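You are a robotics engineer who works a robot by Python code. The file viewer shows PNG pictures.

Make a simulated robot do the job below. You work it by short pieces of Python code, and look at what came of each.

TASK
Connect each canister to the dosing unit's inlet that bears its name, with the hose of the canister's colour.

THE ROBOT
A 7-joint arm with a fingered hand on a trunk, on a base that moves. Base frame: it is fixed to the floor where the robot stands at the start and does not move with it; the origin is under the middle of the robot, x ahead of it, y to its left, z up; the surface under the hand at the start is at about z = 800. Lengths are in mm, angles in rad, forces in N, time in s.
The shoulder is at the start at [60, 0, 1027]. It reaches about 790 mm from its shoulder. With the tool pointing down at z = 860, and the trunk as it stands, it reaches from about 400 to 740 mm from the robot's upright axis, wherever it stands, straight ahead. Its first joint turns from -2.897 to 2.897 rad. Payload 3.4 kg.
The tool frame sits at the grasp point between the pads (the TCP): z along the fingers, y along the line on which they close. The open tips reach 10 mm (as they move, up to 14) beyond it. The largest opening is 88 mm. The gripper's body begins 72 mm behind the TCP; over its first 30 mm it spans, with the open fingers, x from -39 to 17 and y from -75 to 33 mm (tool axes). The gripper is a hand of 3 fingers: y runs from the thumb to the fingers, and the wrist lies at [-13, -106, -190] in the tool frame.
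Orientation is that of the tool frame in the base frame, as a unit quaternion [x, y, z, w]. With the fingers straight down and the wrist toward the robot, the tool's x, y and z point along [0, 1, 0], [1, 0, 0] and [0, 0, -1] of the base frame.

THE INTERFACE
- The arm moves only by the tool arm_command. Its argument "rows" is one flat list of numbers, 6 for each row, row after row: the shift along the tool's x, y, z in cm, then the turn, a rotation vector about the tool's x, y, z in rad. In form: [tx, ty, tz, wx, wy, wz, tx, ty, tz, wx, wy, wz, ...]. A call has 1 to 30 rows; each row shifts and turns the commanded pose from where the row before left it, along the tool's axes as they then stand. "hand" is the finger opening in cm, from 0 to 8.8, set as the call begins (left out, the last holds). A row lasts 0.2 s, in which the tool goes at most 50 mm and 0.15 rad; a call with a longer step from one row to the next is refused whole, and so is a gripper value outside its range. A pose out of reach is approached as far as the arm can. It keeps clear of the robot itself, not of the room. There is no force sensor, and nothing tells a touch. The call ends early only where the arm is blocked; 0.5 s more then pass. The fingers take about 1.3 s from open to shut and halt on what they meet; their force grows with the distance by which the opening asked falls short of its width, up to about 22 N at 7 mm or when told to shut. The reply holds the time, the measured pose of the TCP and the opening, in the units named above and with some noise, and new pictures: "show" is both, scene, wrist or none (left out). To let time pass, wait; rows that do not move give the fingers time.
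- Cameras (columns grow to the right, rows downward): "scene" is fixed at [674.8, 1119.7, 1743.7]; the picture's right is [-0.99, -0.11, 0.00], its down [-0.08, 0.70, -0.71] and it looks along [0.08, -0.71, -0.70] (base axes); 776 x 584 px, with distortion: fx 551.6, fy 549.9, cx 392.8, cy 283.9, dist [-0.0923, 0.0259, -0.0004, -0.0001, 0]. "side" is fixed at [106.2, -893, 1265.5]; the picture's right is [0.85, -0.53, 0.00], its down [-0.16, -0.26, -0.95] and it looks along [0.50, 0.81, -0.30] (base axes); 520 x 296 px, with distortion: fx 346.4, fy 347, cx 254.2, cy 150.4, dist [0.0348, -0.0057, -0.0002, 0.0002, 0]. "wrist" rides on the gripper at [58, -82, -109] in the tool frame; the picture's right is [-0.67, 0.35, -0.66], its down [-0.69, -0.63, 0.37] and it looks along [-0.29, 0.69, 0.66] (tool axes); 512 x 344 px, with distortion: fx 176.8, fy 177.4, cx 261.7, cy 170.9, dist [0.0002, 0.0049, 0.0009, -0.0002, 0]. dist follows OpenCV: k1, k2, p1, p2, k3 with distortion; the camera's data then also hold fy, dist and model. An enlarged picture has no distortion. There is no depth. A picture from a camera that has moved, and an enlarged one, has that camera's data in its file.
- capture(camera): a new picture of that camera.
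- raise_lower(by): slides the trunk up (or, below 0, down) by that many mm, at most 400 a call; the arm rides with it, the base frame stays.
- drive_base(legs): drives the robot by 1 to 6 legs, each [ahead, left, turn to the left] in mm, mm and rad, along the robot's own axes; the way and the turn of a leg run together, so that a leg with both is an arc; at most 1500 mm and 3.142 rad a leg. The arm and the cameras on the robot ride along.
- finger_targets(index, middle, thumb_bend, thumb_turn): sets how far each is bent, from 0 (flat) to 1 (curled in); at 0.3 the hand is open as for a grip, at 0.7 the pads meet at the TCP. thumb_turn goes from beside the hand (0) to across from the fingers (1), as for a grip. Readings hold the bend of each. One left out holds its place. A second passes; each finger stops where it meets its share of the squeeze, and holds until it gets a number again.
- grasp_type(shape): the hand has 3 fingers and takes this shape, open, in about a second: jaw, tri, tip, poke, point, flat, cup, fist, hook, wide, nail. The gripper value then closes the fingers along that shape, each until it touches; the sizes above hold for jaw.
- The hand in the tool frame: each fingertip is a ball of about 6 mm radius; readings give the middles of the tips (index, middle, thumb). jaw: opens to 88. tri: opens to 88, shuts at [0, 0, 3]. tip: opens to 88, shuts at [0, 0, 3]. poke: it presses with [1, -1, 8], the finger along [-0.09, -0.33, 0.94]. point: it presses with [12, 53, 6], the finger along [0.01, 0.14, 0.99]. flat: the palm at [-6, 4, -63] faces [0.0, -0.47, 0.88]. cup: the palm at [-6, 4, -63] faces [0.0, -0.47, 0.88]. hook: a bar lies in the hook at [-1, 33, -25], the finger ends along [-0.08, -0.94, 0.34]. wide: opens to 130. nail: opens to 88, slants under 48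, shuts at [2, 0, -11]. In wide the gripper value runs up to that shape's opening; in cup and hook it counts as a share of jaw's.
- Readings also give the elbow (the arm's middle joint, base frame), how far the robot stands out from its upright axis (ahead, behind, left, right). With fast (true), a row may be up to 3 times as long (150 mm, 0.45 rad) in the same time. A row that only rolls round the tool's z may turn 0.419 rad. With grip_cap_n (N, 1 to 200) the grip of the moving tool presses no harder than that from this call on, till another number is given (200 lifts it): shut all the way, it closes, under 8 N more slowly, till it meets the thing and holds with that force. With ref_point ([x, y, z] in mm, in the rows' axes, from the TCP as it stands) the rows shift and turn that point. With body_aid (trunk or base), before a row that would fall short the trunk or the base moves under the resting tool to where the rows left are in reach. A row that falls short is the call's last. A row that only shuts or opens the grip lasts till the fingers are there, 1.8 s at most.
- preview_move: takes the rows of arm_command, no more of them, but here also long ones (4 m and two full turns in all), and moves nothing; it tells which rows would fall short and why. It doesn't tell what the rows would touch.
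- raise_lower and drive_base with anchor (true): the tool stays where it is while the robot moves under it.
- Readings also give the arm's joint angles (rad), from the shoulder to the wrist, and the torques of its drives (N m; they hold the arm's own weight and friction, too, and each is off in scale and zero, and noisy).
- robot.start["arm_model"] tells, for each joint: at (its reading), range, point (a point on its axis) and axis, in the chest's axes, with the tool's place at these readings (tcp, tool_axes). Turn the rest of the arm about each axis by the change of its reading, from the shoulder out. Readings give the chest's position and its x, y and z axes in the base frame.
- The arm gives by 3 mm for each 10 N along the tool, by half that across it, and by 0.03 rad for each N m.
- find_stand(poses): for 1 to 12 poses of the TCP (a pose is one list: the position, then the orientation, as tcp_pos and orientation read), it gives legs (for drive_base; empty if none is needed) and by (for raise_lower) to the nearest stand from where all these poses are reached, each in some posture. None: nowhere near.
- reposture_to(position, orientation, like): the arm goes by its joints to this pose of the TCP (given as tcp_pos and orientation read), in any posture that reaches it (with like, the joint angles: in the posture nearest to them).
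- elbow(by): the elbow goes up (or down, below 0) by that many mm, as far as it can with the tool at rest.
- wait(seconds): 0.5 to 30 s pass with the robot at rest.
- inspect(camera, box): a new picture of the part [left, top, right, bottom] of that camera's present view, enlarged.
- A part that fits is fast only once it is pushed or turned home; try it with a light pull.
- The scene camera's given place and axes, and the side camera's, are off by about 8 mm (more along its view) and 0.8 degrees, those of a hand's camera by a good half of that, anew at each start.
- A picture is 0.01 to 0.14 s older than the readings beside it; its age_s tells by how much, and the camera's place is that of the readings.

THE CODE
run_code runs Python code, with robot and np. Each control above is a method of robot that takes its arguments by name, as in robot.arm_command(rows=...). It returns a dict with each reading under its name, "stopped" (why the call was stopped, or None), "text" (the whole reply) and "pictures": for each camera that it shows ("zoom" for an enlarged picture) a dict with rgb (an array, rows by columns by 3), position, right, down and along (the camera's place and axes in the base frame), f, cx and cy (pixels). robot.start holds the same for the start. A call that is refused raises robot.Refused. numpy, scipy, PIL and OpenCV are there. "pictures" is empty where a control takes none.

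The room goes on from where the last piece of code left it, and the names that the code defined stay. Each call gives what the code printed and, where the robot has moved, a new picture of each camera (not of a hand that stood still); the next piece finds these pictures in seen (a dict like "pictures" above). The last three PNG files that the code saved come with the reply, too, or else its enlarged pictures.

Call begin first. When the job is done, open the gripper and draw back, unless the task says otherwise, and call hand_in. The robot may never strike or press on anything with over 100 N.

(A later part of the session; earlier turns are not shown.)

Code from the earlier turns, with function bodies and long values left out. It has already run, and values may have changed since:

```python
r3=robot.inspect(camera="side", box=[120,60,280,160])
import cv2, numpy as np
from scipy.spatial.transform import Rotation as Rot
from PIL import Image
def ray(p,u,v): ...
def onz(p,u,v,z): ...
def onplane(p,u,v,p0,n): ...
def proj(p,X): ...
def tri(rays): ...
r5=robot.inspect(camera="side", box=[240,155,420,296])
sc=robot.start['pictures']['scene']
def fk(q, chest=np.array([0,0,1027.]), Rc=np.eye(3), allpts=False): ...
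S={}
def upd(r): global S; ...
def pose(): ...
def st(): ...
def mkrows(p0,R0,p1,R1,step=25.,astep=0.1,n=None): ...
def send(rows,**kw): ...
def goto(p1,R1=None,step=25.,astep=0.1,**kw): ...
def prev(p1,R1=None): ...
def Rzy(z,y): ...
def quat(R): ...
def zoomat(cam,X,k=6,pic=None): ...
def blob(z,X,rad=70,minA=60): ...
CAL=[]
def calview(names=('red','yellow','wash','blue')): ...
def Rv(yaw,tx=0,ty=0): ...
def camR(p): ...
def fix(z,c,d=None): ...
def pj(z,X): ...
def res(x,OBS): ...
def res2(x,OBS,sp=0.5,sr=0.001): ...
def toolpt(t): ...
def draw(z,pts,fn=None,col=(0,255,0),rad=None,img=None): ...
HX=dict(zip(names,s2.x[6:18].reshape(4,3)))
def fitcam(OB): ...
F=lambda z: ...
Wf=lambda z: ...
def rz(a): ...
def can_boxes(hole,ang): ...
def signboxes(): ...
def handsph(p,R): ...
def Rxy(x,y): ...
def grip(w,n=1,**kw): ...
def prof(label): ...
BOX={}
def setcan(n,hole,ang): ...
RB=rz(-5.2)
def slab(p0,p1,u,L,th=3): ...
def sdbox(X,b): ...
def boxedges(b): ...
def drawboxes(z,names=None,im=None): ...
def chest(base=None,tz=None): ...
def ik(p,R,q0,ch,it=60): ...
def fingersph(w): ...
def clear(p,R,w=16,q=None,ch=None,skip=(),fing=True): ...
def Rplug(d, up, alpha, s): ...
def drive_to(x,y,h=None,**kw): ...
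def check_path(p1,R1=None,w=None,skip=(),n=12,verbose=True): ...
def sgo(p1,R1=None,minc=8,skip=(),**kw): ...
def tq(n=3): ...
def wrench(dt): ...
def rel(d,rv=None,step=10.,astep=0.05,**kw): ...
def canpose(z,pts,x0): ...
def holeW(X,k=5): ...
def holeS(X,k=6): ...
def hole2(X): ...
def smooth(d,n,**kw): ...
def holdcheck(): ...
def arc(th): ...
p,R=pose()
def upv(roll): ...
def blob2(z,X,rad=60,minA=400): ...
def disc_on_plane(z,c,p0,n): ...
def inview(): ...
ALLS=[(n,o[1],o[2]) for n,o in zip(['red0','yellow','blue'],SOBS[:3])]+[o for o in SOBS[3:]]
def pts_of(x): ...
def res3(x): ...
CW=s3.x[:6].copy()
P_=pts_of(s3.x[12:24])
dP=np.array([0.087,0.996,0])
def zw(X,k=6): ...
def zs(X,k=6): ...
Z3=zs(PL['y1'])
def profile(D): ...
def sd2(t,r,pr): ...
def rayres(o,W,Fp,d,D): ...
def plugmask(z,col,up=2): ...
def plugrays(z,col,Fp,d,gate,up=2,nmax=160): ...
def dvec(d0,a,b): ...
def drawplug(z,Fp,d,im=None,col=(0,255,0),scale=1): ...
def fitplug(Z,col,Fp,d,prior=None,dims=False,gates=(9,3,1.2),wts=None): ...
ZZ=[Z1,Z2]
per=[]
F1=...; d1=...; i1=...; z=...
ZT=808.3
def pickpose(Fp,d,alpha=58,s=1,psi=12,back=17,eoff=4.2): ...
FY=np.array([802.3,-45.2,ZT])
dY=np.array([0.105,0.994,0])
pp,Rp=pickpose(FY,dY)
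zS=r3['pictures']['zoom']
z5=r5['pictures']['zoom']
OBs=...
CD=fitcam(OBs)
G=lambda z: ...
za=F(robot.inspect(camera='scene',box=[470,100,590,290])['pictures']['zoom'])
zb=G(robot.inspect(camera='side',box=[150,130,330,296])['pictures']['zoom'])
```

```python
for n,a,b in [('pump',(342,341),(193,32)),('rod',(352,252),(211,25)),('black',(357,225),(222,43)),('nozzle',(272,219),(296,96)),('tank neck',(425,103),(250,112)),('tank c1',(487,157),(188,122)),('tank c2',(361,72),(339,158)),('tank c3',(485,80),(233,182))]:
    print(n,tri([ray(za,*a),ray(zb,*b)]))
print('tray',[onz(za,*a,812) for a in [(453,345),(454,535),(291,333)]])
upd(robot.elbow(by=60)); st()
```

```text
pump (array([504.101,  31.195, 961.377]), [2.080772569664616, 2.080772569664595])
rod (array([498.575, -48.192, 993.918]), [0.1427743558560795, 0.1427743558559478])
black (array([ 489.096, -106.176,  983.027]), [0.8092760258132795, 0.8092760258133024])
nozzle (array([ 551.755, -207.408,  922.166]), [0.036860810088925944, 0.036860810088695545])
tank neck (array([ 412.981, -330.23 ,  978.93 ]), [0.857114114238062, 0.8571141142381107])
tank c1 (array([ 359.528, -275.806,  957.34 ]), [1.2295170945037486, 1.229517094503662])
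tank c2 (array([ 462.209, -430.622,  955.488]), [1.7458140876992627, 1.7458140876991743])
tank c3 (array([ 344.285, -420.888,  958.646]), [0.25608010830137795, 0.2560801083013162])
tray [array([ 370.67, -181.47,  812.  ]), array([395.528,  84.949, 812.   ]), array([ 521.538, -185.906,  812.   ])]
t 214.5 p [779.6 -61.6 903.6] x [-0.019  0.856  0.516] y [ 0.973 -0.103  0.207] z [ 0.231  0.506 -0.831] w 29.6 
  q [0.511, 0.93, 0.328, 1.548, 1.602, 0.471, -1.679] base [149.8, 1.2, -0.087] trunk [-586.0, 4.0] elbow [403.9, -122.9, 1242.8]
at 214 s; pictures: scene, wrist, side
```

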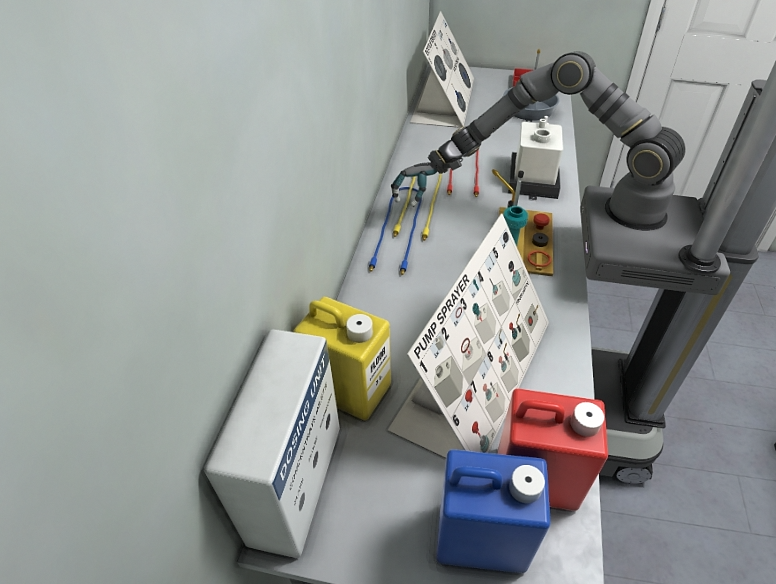

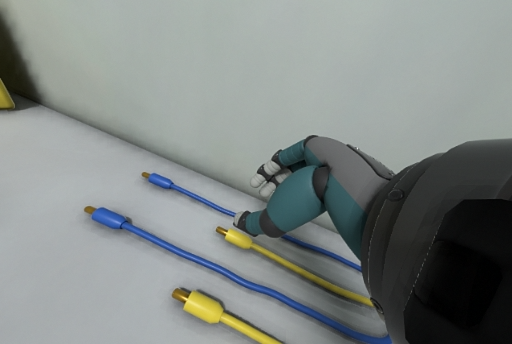

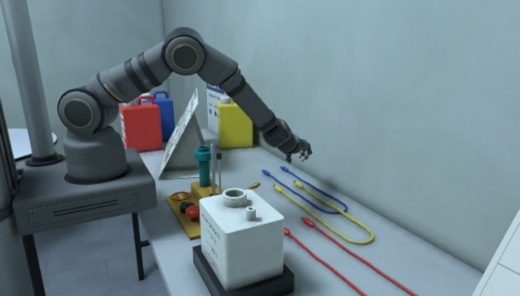

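```python
I3=np.eye(3)
BOX['tray']=(np.array([457,-55,825.]),RB,np.array([80,140,28.]))
BOX['pump']=(np.array([504,31,882.]),RB,np.array([30,30,82.]))
BOX['rods']=(np.array([494,-77,897.]),RB,np.array([10,40,99.]))
BOX['nozzle']=(np.array([520,-180,865.]),RB,np.array([38,36,63.]))
BOX['tank']=(np.array([411,-353,892.]),RB,np.array([64,80,92.]))
sgo(pp+[0,0,22],Rp); st(); print(clear(*pose(),w=29,q=S['joint angles']))
z=zw(FY-8*dY,k=5); F1,d1,i1=fitplug([z],'yellow',FY,dY,prior=lambda F_,d_:[(F_[2]-ZT)*20,d_[2]*300]); print(F1,d1,i1)
F2,d2,i2=fitplug([z],'yellow',FY,dY,prior=lambda F_,d_:[d_[2]*300]); print('free z',F2,d2,i2)
p,R=pose(); print([p+R@np.array(t) for t in S['fingertips']])
Image.fromarray(drawplug(z,F1,d1,scale=1.5)).save('a.png'); Image.fromarray(zs(FY)['rgb']).save('b.png')
```

```text
path clearance (22, 'table', 'f2', np.float64(1.0)) ik 0.0003 [ 0.47  1.19  0.31  1.32  1.61  0.47 -1.74]
t 215.6 p [799.6 -61.8 833.7] x [-0.019  0.855  0.517] y [ 0.973 -0.103  0.206] z [ 0.229  0.508 -0.831] w 29.6 
  q [0.466, 1.189, 0.316, 1.325, 1.621, 0.469, -1.752] base [149.8, 1.2, -0.087] trunk [-586.0, 4.0] elbow [430.7, -127.3, 1179.5]
[(21, 'table', 'f2'), (45, 'rods', 'fore0.5'), (46, 'nozzle', 'fore0.9')]
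[802.374 -44.933 808.3  ] [0.102 0.995 0.   ] {'n': [171], 'med': [0.05]}
free z [801.613 -45.12  809.124] [0.104 0.995 0.   ] {'n': [171], 'med': [0.04]}
[array([820.719, -57.873, 837.841]), array([821.004, -70.575, 831.603]), array([779.833, -58.295, 827.371])]
at 216 s; pictures: scene, wrist, side, a.png, b.png
```

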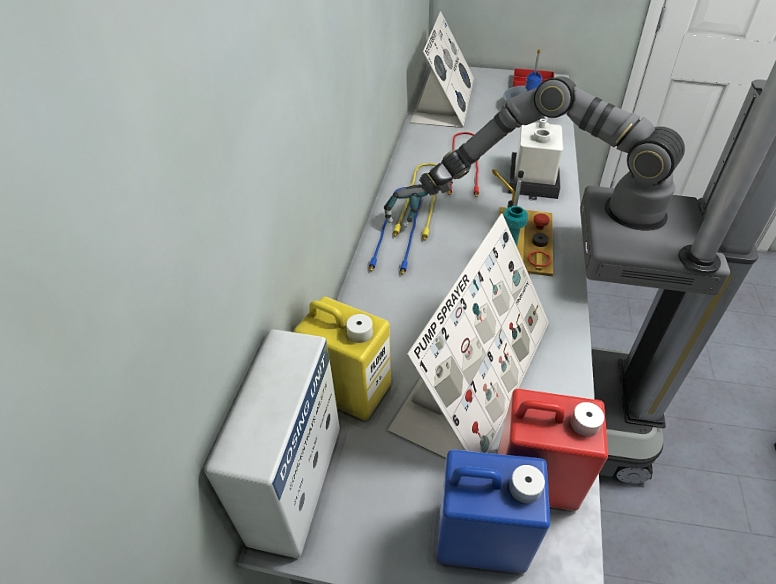

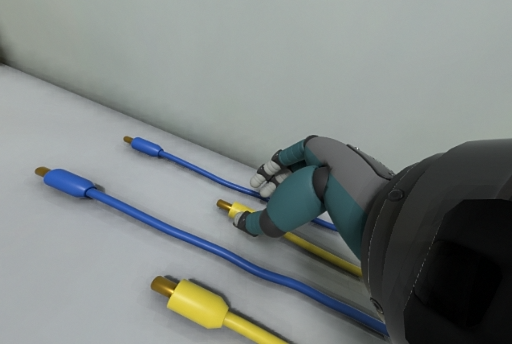

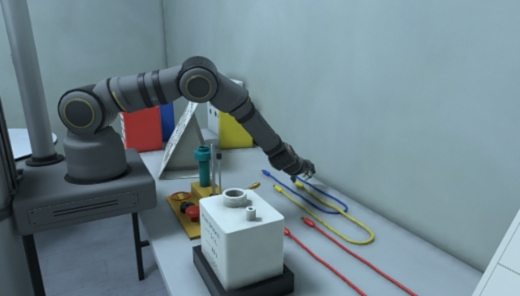

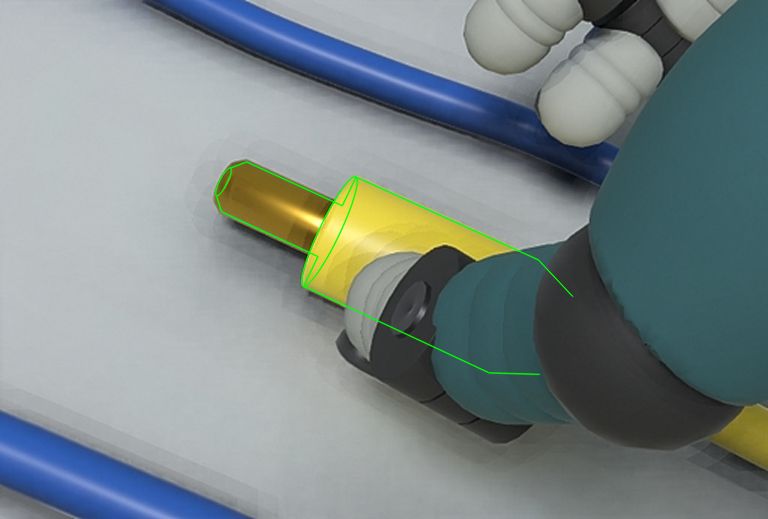

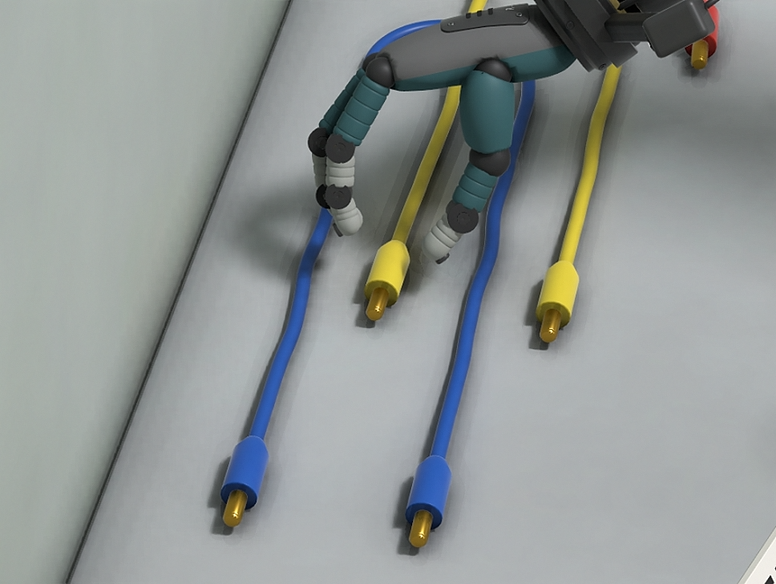

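```python
grip(24); goto(pp+[0,0,8],Rp,step=6); goto(pp+[0,0,0.3],Rp,step=3); st()
grip(0); grip(0,n=3); print(S['width'],S['fingertips'],S['bend']); st()
TCAM=np.array([np.mean([ (Rot.from_quat(r['S']['orientation']).as_matrix().T@(r['pic']['position']-r['S']['tcp_pos']))[i] for r in CAL]) for i in range(3)])
RCAM=Rot.from_matrix([Rot.from_quat(r['S']['orientation']).as_matrix().T@camR(r['pic']) for r in CAL]).mean().as_matrix()
print(TCAM)
def toolof(zraw):
    R=camR(zraw)@RCAM.T; return zraw['position']-R@TCAM,R
def intool(zraw):
    q=dict(zraw); q['position']=TCAM.copy(); q['right'],q['down'],q['along']=RCAM.T; return fix(q,CW)
def inhand(col,Ft,dt,k=5,show='a.png',gates=(7,2.5,1)):
    pic=robot.capture(camera='wrist')['pictures']['wrist']; p,R=toolof(pic)
    zr=zoomat('wrist',p+R@(Ft-4*dt),k=k,pic=Wf(pic)); zt=intool(zr)
    F1,d1,i1=fitplug([zt],col,Ft,dt,gates=gates)
    print('in hand face',F1,'dir',d1,'tip',F1+15.9*d1,'alpha %.1f'%np.degrees(np.arctan2(abs(d1[0]),d1[2])),i1)
    if show: Image.fromarray(drawplug(zt,F1,d1,scale=1.5)).save(show)
    return F1,d1,zr
p,R=pose(); Ft,dt,_=inhand('yellow',R.T@(FY-p),R.T@dY,show='a.png')
rel([0,0,25],step=5); Ft,dt,_=inhand('yellow',Ft,dt,show='b.png'); print(S['width'],S['fingertips'])
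Image.fromarray(zs(pose()[0])['rgb']).save('c.png')
```

```text
t 218.8 p [798.5 -62.7 812.9] x [-0.02   0.852  0.524] y [ 0.973 -0.104  0.207] z [ 0.231  0.514 -0.826] w 24.2 
  q [0.463, 1.257, 0.312, 1.269, 1.621, 0.482, -1.763] base [149.8, 1.2, -0.087] trunk [-586.0, 4.0] elbow [433.8, -129.0, 1160.7]
8.6 [[7.8, 8.2, 2.2], [-9.8, 10.7, 4.2], [1.9, -9.7, 2.0]] [0.7, 0.65, 0.65, 1.0]
t 221.1 p [799.9 -61.5 813.7] x [-0.023  0.85   0.526] y [ 0.972 -0.104  0.21 ] z [ 0.233  0.516 -0.824] w 8.6 
  q [0.464, 1.258, 0.316, 1.269, 1.627, 0.483, -1.772] base [149.8, 1.2, -0.087] trunk [-586.0, 4.0] elbow [433.8, -129.0, 1160.7]
[  57.397  -82.431 -107.913]
in hand face [12.043 -0.216 14.068] dir [0.829 0.002 0.56 ] tip [25.221 -0.178 22.965] alpha 56.0 {'n': [181], 'med': [0.05]}
in hand face [ 69.521 -76.242 -99.707] dir [0.339 0.315 0.887] tip [ 74.911 -71.241 -85.609] alpha 20.9 {'n': [239], 'med': [0.0]}
0.2 [[4.5, 3.7, 4.2], [-9.1, 0.9, 2.7], [-0.1, -2.5, 2.2]]
at 223 s; pictures: scene, wrist, side, a.png, b.png, c.png
```

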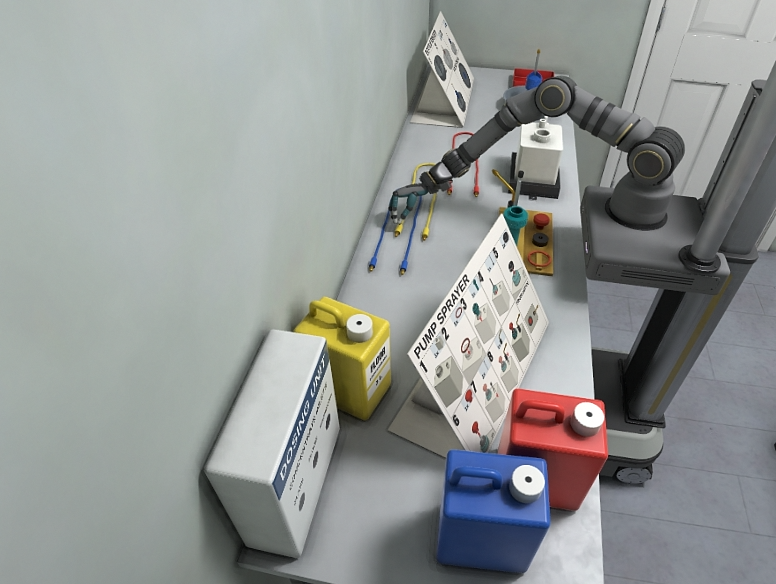

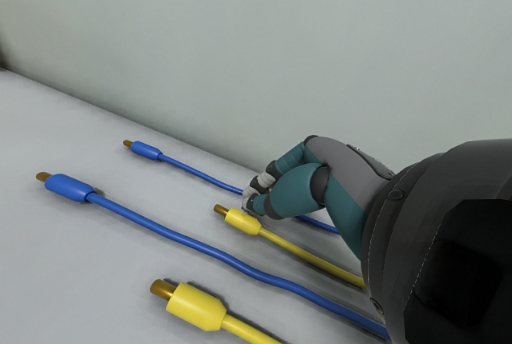

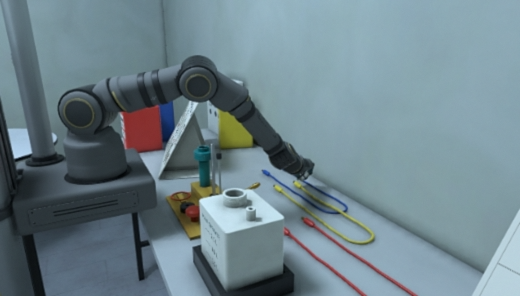

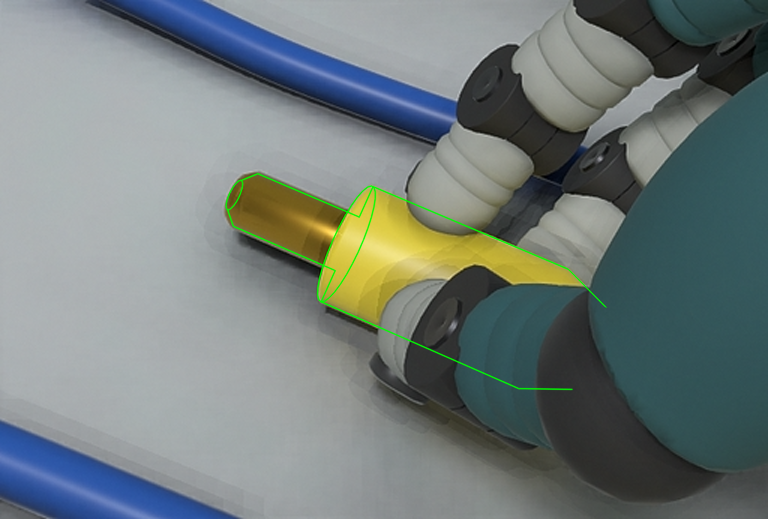

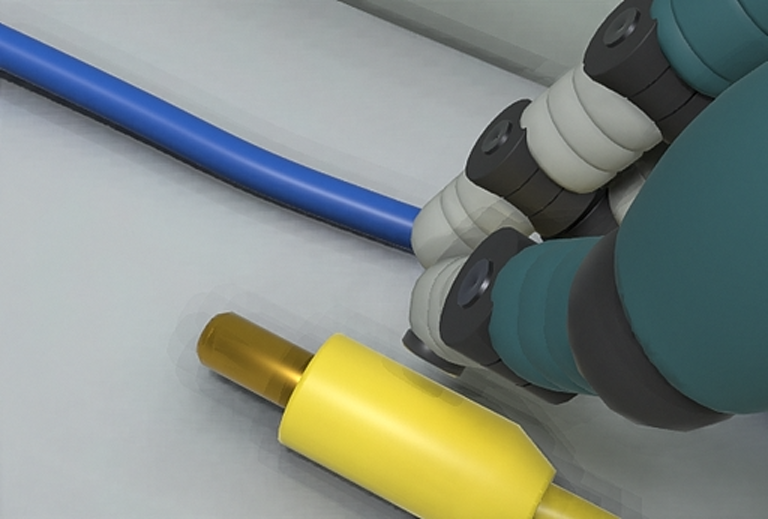

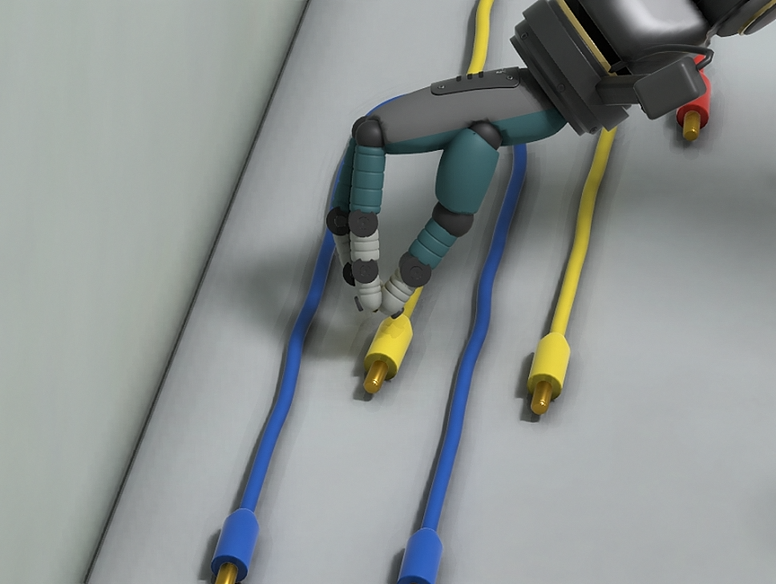

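```python
grip(24); rel([0,0,10])
def tableplug(col,Fp,d,k=5,show='a.png'):
    z=zw(np.array(Fp)-8*np.array(d),k=k); F1,d1,i1=fitplug([z],col,Fp,d,prior=lambda F_,d_:[(F_[2]-ZT)*20,d_[2]*300]); print('plug',F1,d1,i1)
    if show: Image.fromarray(drawplug(z,F1,d1,scale=1.5)).save(show)
    return F1,d1
FY,dY=tableplug('yellow',FY,dY)
pp,Rp=pickpose(FY,dY,alpha=85,psi=2,back=13,eoff=2.2); print(pp)
sgo(pp+[0,0,30],Rp); FY,dY=tableplug('yellow',FY,dY); pp,Rp=pickpose(FY,dY,alpha=85,psi=2,back=13,eoff=2.2)
goto(pp+[0,0,9],Rp,step=8); st(); print(S['joint torques'])
goto(pp+[0,0,0],Rp,step=3); st(); print(S['joint torques'],S['fingertips'])
grip(0); grip(0,n=3); print(S['width'],S['fingertips'],S['bend']); st()
p,R=pose(); Ft,dt,_=inhand('yellow',R.T@(FY-p),R.T@dY,show='a.png')
rel([0,0,12],step=3); print(S['width'],S['fingertips'])
if S['width']>5: Ft,dt,_=inhand('yellow',Ft,dt,show='b.png')
Image.fromarray(zs(pose()[0])['rgb']).save('c.png')
```

```text
plug [797.671 -45.628 808.3  ] [0.166 0.986 0.   ] {'n': [177], 'med': [0.04]}
[795.44  -58.436 810.499]
path clearance (31, 'table', 'f2', np.float64(0.83)) ik 0.0009 [-0.1   1.01 -0.22  1.39  1.23  0.18 -1.01]
plug [798.985 -45.102 808.301] [ 0.166  0.986 -0.   ] {'n': [177], 'med': [0.07]}
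t 227.6 p [795.1 -55.9 817.4] x [0.165 0.983 0.083] y [ 0.985 -0.168  0.028] z [ 0.042  0.077 -0.996] w 23.6 
  q [-0.058, 1.058, -0.148, 1.361, 1.241, 0.131, -1.052] base [149.8, 1.2, -0.087] trunk [-586.0, 4.0] elbow [448.8, -15.4, 1209.1]
[0.3, -8.6, -0.82, -5.66, 0.15, -0.25, 0.0]
t 228.5 p [796.8 -58.6 811.4] x [0.162 0.983 0.084] y [ 0.986 -0.165  0.034] z [ 0.047  0.077 -0.996] w 23.6 
  q [-0.012, 1.075, -0.087, 1.346, 1.251, 0.099, -1.11] base [149.8, 1.2, -0.087] trunk [-586.0, 4.0] elbow [455.1, -23.9, 1205.4]
[0.32, -8.69, -0.42, -5.88, 0.1, -0.22, -0.02] [[4.5, 18.0, 3.6], [-9.4, 18.0, 4.1], [0.6, -19.6, 2.2]]
8.3 [[8.5, 9.5, 2.4], [-9.7, 10.6, 2.6], [0.4, -12.4, 2.0]] [0.67, 0.66, 0.65, 1.0]
t 230.8 p [796.5 -59.7 813.2] x [0.164 0.983 0.087] y [ 0.985 -0.168  0.037] z [ 0.051  0.079 -0.996] w 8.3 
  q [-0.01, 1.075, -0.087, 1.346, 1.251, 0.099, -1.11] base [149.8, 1.2, -0.087] trunk [-586.0, 4.0] elbow [450.6, -26.7, 1204.6]
in hand face [14.366 -2.698  4.291] dir [ 0.996 -0.014  0.084] tip [30.207 -2.926  5.631] alpha 85.2 {'n': [173], 'med': [0.07]}
8.2 [[7.9, 9.5, 2.3], [-9.8, 10.1, 3.3], [0.4, -12.4, 2.0]]
in hand face [14.461 -2.686  3.84 ] dir [0.985 0.083 0.155] tip [30.115 -1.372  6.298] alpha 81.1 {'n': [179], 'med': [0.11]}
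at 233 s; pictures: scene, wrist, side, a.png, b.png, c.png
```

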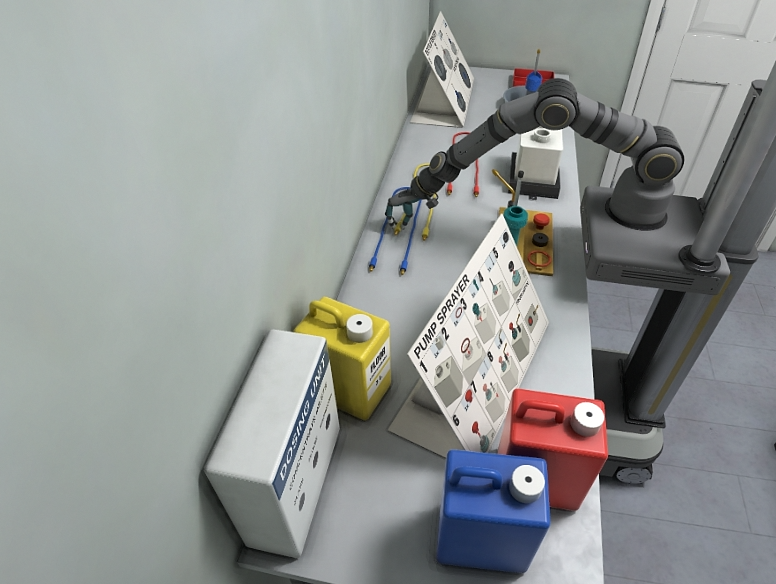

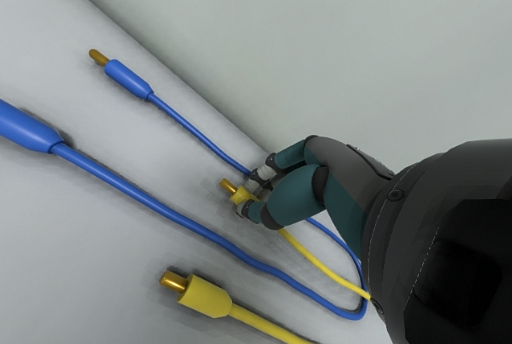

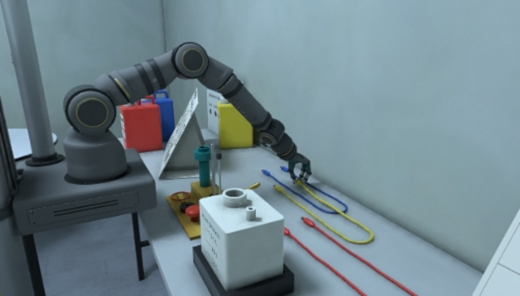

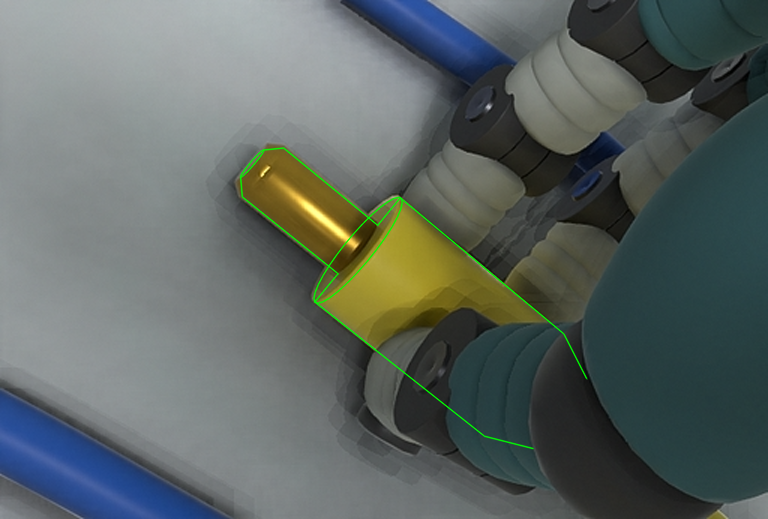

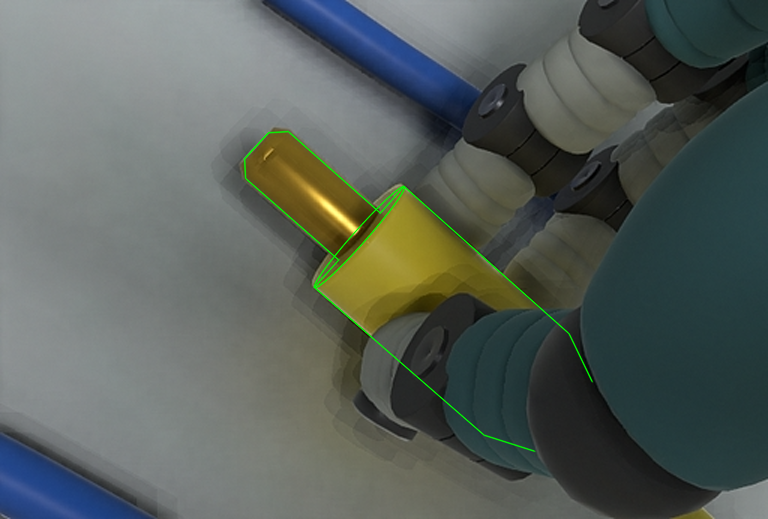

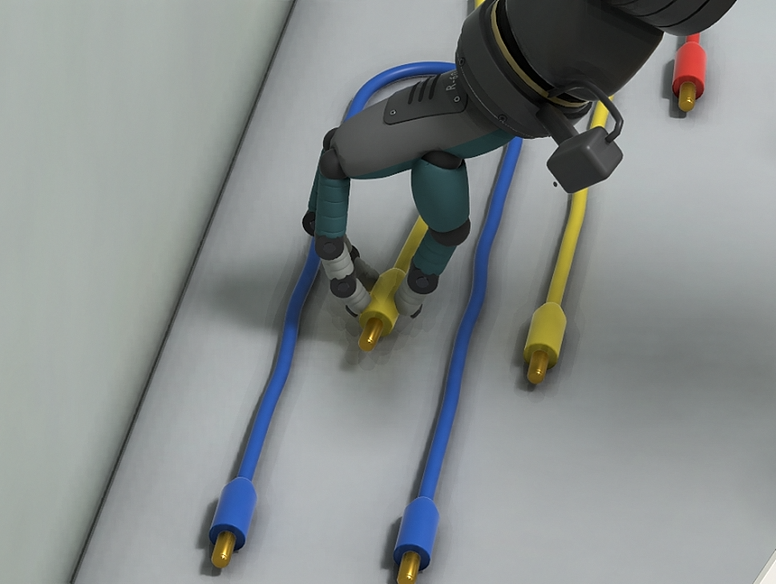

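```python
rel([-10,25,80],step=12); print(S['width'],S['fingertips'])
def Rfor(dt,dw,ew):
    # tool orientation that maps in-hand pin direction dt to dw, with the hand coming from side ew
    a=np.array(dt,float);a/=np.linalg.norm(a);b=np.array([0,0,-1.]);b=b-a*(a@b);b/=np.linalg.norm(b)
    A=np.stack([a,b,np.cross(a,b)],1)
    a=np.array(dw,float);a/=np.linalg.norm(a);b=np.array(ew,float);b=b-a*(a@b);b/=np.linalg.norm(b)
    return np.stack([a,b,np.cross(a,b)],1)@A.T
def az(a): return np.array([np.cos(np.radians(a)),np.sin(np.radians(a)),0])
def bestik(p,R,ch):
    best=None
    for q0 in ([0,.5,0,1.2,0,.8,0],[0,.5,0,1.2,0,.8,2],[0,.5,0,1.2,0,.8,-2],[0,.5,0,1.2,1.5,1,-1.5],[0,.5,0,1.2,-1.5,1,1.5],[0,.5,0,1.2,1.5,1,1.5],[0,.5,0,1.2,-1.5,1,-1.5],[0,.5,0,1.2,0,-.8,0],[0,.5,0,1.2,1.5,1,0],[0,.5,0,1.2,-1.5,1,0]):
        q,e=ik(p,R,q0,ch)
        if e<2e-3:
            el=fk(q,*ch,allpts=True)[2][3][2]
            if best is None or el>best[0]: best=(el,q)
    return None if best is None else best[1]
DN=np.array([0,0,-1.])
for base in ([180,515,-0.088],[200,300,-0.088]):
  ch=chest(base)
  for a in (70,80,90,100,110,-170,-160,-150,-135,-120):
    R=Rfor(Ft*0+[0.99,0,0.14],DN,az(a)); p=HX['yellow']-R@Ft; q=bestik(p,R,ch)
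    print(base[:2],a,np.round(p+R@[-13,-106,-190]),clear(p,R,w=10,q=q,ch=ch,skip=('yellow_cap',)),None if q is None else np.round(q,1))
Ft,dt,_=inhand('yellow',Ft,dt,show='b.png')
```

```text
8.2 [[6.1, 8.8, 3.1], [-8.1, 9.3, 3.5], [2.0, -9.8, 1.9]]
[180, 515] 70 [ 779.  698. 1080.] [(-24, 'unit', 'h1'), (8, 'yellow_handle', 'f3'), (26, 'red_handle', 'fore0.3')] [-0.4  1.4  0.1  0.5 -1.5  1.6  0.4]
[180, 515] 80 [ 743.  689. 1080.] [(-10, 'unit', 'h0'), (12, 'yellow_handle', 'f3'), (28, 'yellow', 'f6')] [-0.4  1.1  0.1  1.  -1.6  1.4  0.6]
[180, 515] 90 [ 709.  674. 1080.] [(-11, 'unit', 'h0'), (12, 'sign', 'h3'), (15, 'yellow_handle', 'f0')] [-0.4  0.9  0.   1.3 -1.7  1.3  0.7]
[180, 515] 100 [ 678.  653. 1080.] [(-10, 'sign', 'h3'), (-7, 'signback', 'h7'), (0, 'unit', 'h0')] [-0.4  0.8  0.   1.5 -1.9  1.1  0.9]
[180, 515] 110 [ 651.  627. 1080.] [(-30, 'sign', 'h3'), (-21, 'signback', 'h7'), (13, 'unit', 'h0')] [-0.4  0.7 -0.   1.7 -2.1  1.   1. ]
[180, 515] -170 [ 645.  351. 1080.] [(-24, 'sign', 'h5'), (23, 'yellow_handle', 'f2'), (28, 'yellow', 'f3')] [0.3 0.7 0.  1.7 1.8 1.2 2.4]
[180, 515] -160 [ 671.  324. 1080.] [(2, 'sign', 'fore0.9'), (22, 'yellow_handle', 'f2'), (28, 'yellow', 'f3')] [ 0.3  0.8 -0.   1.5  1.6  1.4  2.5]
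[180, 515] -150 [ 701.  302. 1080.] [(16, 'sign', 'fore0.8'), (21, 'yellow_handle', 'f2'), (28, 'yellow', 'f3')] [ 0.3  1.  -0.   1.2  1.5  1.5  2.6]
[180, 515] -135 [ 752.  280. 1080.] [(13, 'sign', 'fore0.5'), (20, 'yellow_handle', 'f2'), (28, 'yellow', 'f3')] [ 0.3  1.3 -0.   0.7  1.4  1.8  2.8]
[180, 515] -120 [ 808.  271. 1080.] [(16, 'yellow_handle', 'f5'), (28, 'yellow', 'f6'), (59, 'sign', 'h0')] None
[200, 300] 70 [ 779.  698. 1080.] [(-24, 'unit', 'h1'), (8, 'yellow_handle', 'f3'), (28, 'yellow', 'f6')] None
[200, 300] 80 [ 743.  689. 1080.] [(-10, 'unit', 'h0'), (12, 'yellow_handle', 'f3'), (28, 'yellow', 'f6')] None
[200, 300] 90 [ 709.  674. 1080.] [(-11, 'unit', 'h0'), (12, 'sign', 'h3'), (15, 'yellow_handle', 'f0')] None
[200, 300] 100 [ 678.  653. 1080.] [(-10, 'sign', 'h3'), (-7, 'signback', 'h7'), (0, 'unit', 'h0')] [-0.8  1.2  0.   0.8  1.6 -1.4 -2.6]
[200, 300] 110 [ 651.  627. 1080.] [(-30, 'sign', 'h3'), (-21, 'signback', 'h7'), (13, 'unit', 'h0')] [-0.8  1.   0.   1.2  1.5 -1.3 -2.5]
[200, 300] -170 [ 645.  351. 1080.] [(-24, 'sign', 'h5'), (23, 'yellow_handle', 'f2'), (28, 'yellow', 'f3')] [-0.2  0.6  0.1  1.9 -0.9 -1.  -1. ]
[200, 300] -160 [ 671.  324. 1080.] [(4, 'sign', 'h5'), (22, 'yellow_handle', 'f2'), (28, 'yellow', 'f3')] [-0.   0.7  0.2  1.8  2.   1.   2.2]
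[200, 300] -150 [ 701.  302. 1080.] [(21, 'yellow_handle', 'f2'), (28, 'yellow', 'f3'), (30, 'sign', 'h0')] [-0.   0.7  0.1  1.6  1.7  1.1  2.4]
[200, 300] -135 [ 752.  280. 1080.] [(20, 'yellow_handle', 'f2'), (28, 'yellow', 'f3'), (43, 'sign', 'h0')] [-0.   0.9  0.   1.3  1.5  1.4  2.6]
[200, 300] -120 [ 808.  271. 1080.] [(16, 'yellow_handle', 'f5'), (28, 'yellow', 'f6'), (37, 'sign', 'fore0.3')] [-0.   1.2 -0.   0.9  1.4  1.7  2.8]
in hand face [14.53  -0.764  8.687] dir [0.964 0.116 0.239] tip [29.859  1.083 12.483] alpha 76.1 {'n': [173], 'med': [0.12]}
at 235 s; pictures: scene, wrist, side, b.png
```

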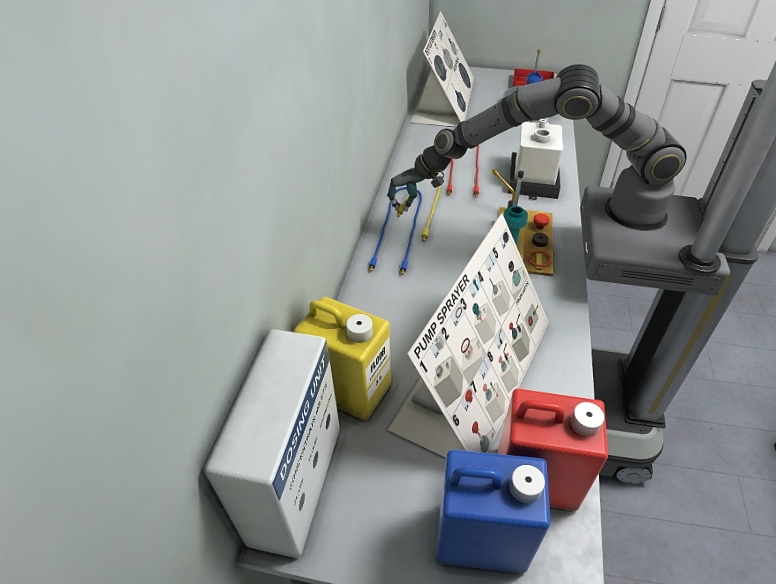

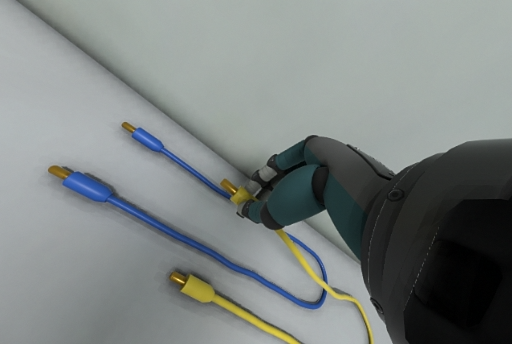

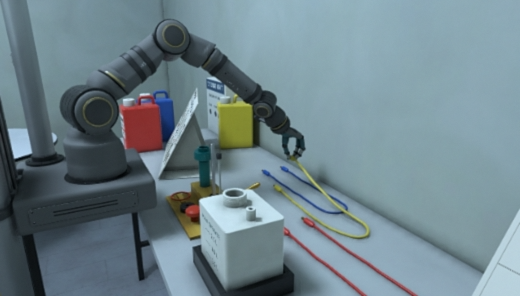

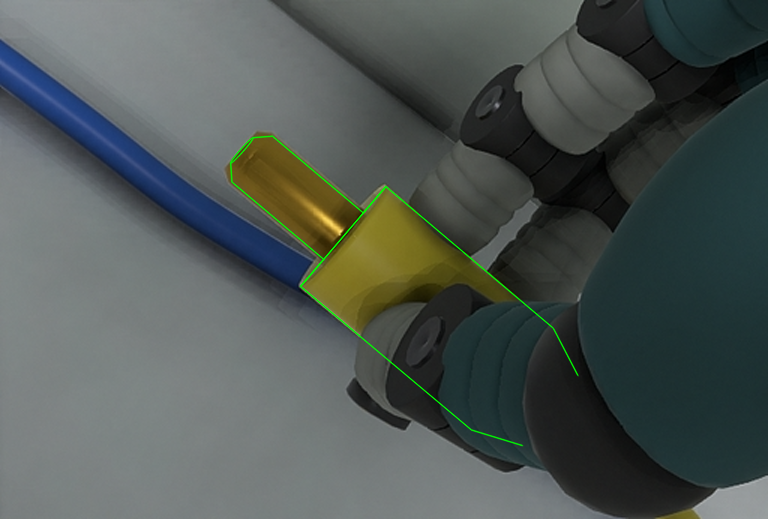

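```python
def sceneintool(zraw_scene,p,R):
    z=F(zraw_scene); q=dict(z); q['position']=R.T@(z['position']-p); q['right'],q['down'],q['along']=(R.T@camR(z)).T; return q
def inhand2(col,Ft,dt,show='a.png',gates=(6,2.5,1),extra=()):
    pic=robot.capture(camera='wrist')['pictures']['wrist']; p,R=toolof(pic)
    zr=zoomat('wrist',p+R@(Ft-4*dt),k=5,pic=Wf(pic)); zt=intool(zr)
    zs_=sceneintool(zoomat('scene',p+R@Ft,pic=F(sc)),p,R)
    Z=[zt,zs_]+list(extra)
    F1,d1,i1=fitplug(Z,col,Ft,dt,gates=gates)
    print('in hand face',F1,'dir',d1,'tip',F1+15.9*d1,'alpha %.1f'%np.degrees(np.arctan2(abs(d1[0]),d1[2])),'z at x=0: %.1f'%(F1[2]-F1[0]*d1[2]/d1[0]),i1)
    if show:
        a=drawplug(zt,F1,d1,scale=1.5); b=drawplug(zs_,F1,d1,scale=3); u,v=np.int32(proj(zs_,F1-5*d1)[0]*3); u=np.clip(u,300,b.shape[1]-300); v=np.clip(v,258,b.shape[0]-258)
        Image.fromarray(np.hstack([a[:516],b[v-258:v+258,u-300:u+300]])).save(show)
    return F1,d1,zt,zs_
Ft,dt,zt0,zs0=inhand2('yellow',np.array([14.5,-2,6]),np.array([1,0,0.1]))
upd(robot.wait(seconds=3)); print(S['width'],S['fingertips'],S['bend'])
Ft,dt,zt1,zs1=inhand2('yellow',Ft,dt,show='b.png')
```

```text
in hand face [12.996  3.533 14.675] dir [0.964 0.104 0.246] tip [28.317  5.193 18.588] alpha 75.7 z at x=0: 11.4 {'n': [172, 46], 'med': [0.28, 0.56]}
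0.0 [[4.4, 0.0, 0.4], [-9.7, 0.5, 1.7], [-0.7, 7.5, -1.6]] [0.73, 0.72, 0.71, 1.0]
Traceback (most recent call last):
  File "code50", line 17, in <module>
    Ft,dt,zt1,zs1=inhand2('yellow',Ft,dt,show='b.png')
                  ~~~~~~~^^^^^^^^^^^^^^^^^^^^^^^^^^^^^
  File "code50", line 9, in inhand2
    F1,d1,i1=fitplug(Z,col,Ft,dt,gates=gates)
             ~~~~~~~^^^^^^^^^^^^^^^^^^^^^^^^^
  File "code41", line 13, in fitplug
    s=least_squares(f,np.zeros(n),x_scale=np.r_[1,1,1,.03,.03,np.ones(n-5)],max_nfev=15,ftol=1e-4,jac=lambda x:np.stack([(f(x+h)-f(x-h))/(2*h.sum()) for h in np.diag(np.r_[.1,.1,.1,.003,.003,.1*np.ones(n-5)])],1))
  File "code41", line 11, in f
    return np.concatenate(out+([np.array(prior(F_,d_),float)] if prior else []))
           ~~~~~~~~~~~~~~^^^^^^^^^^^^^^^^^^^^^^^^^^^^^^^^^^^^^^^^^^^^^^^^^^^^^^^
ValueError: need at least one array to concatenate
at 238 s; pictures: scene, wrist, side, a.png
```

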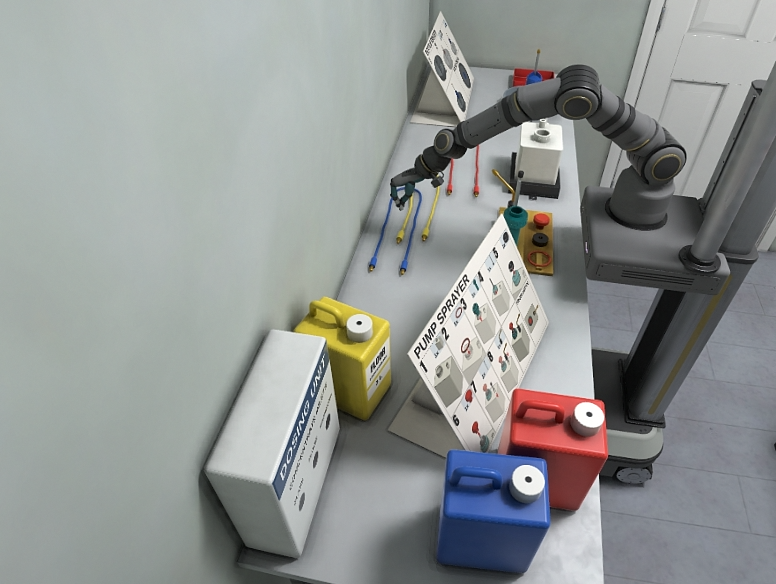

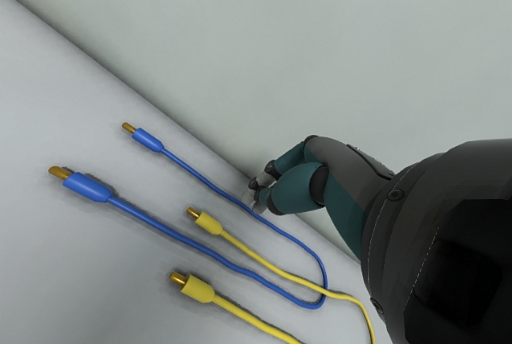

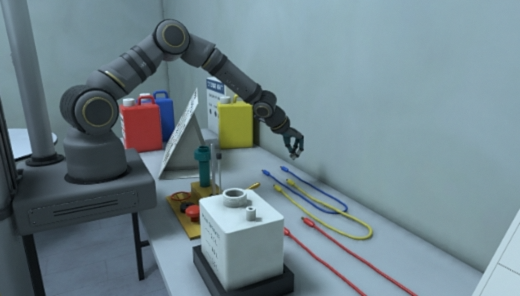

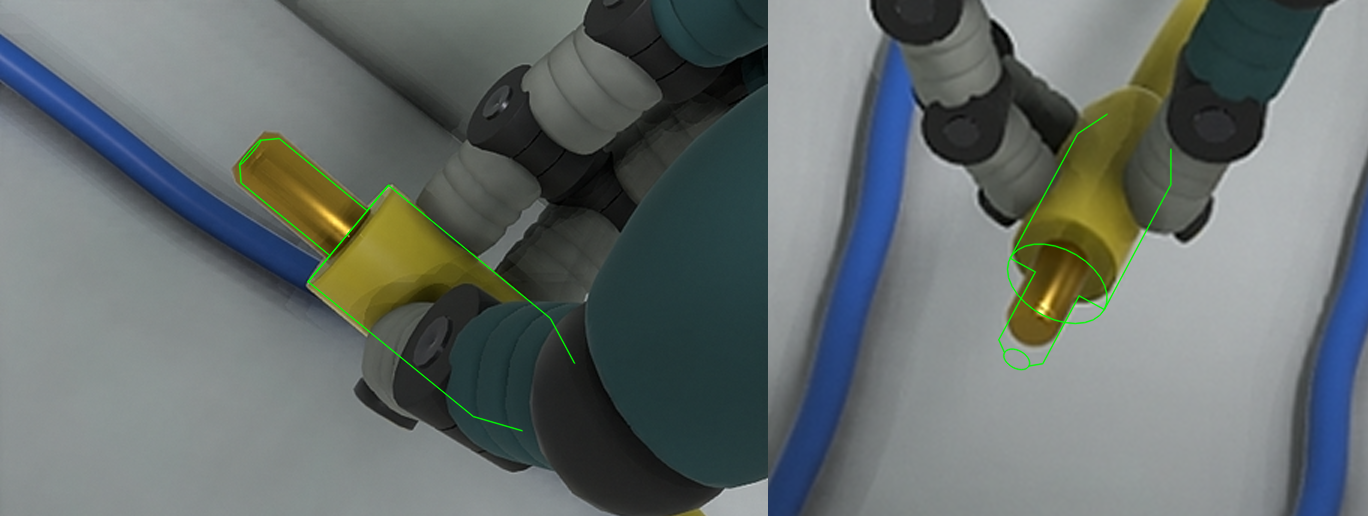

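```python
grip(24)
wq=Wf(robot.capture(camera='wrist')['pictures']['wrist'])
def guess(pic,tip,back):
    a=onz(pic,*tip,ZT); b=onz(pic,*back,ZT); d=(a-b)/np.linalg.norm(a-b); return a-15.9*d,d
G0={'y1':('yellow',)+guess(wq,(188,211),(221,232)),'y2':('yellow',)+guess(wq,(173,276),(214,297)),'b1':('blue',)+guess(wq,(124,125),(162,149)),'b2':('blue',)+guess(wq,(52,169),(110,196))}
PLG={}; SOB2=[]
for n,(col,F0,d0) in G0.items():
    F1,d1=tableplug(col,F0,d0,k=4,show=None); PLG[n]=(col,F1,d1)
    zraw=zoomat('scene',F1,pic=F(sc)); F2,d2,i2=fitplug([F(zraw)],col,F1,d1,prior=lambda F_,d_:[(F_[2]-ZT)*20,d_[2]*300]); print(n,'scene-wrist',F2-F1,i2)
    SOB2.append((F1,zraw,proj(F(zraw),F2)[0]))
Pk=dict(P_)
CS=fitcam([(Pk[n],z,uv) for n,z,uv in ALLS]*2+SOB2)
```

```text
plug [790.835 -16.807 808.3  ] [ 0.13   0.992 -0.   ] {'n': [148], 'med': [0.06]}
y1 scene-wrist [ 2.597  0.233 -0.   ] {'n': [80], 'med': [0.18]}
plug [724.541 -34.556 808.301] [ 0.113  0.994 -0.   ] {'n': [188], 'med': [0.11]}
y2 scene-wrist [ 2.221  0.328 -0.001] {'n': [80], 'med': [0.2]}
plug [848.02   98.058 808.3  ] [0.059 0.998 0.   ] {'n': [169], 'med': [0.04]}
b1 scene-wrist [2.912 0.66  0.   ] {'n': [92], 'med': [0.27]}
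plug [768.679 102.885 808.3  ] [0.061 0.998 0.   ] {'n': [250], 'med': [0.05]}
b2 scene-wrist [ 2.498  0.569 -0.   ] {'n': [91], 'med': [0.21]}
[-4.364 -1.27  -8.981] [ 6.382 -3.975  4.105] [ 0.408  0.061 -0.243  0.165 -0.016 -0.142 -0.327 -0.027 -0.222  0.106  0.082 -0.083  0.408  0.061 -0.243  0.165 -0.016 -0.142 -0.327 -0.027 -0.222  0.106
  0.082 -0.083  0.017  0.093 -0.443  0.113  0.722 -0.258  0.277 -0.127 -0.524 -0.152 -0.449  0.383 -0.238  0.246]
at 239 s; pictures: scene, wrist, side, 527_zoom.png, 529_zoom.png, 530_zoom.png
```

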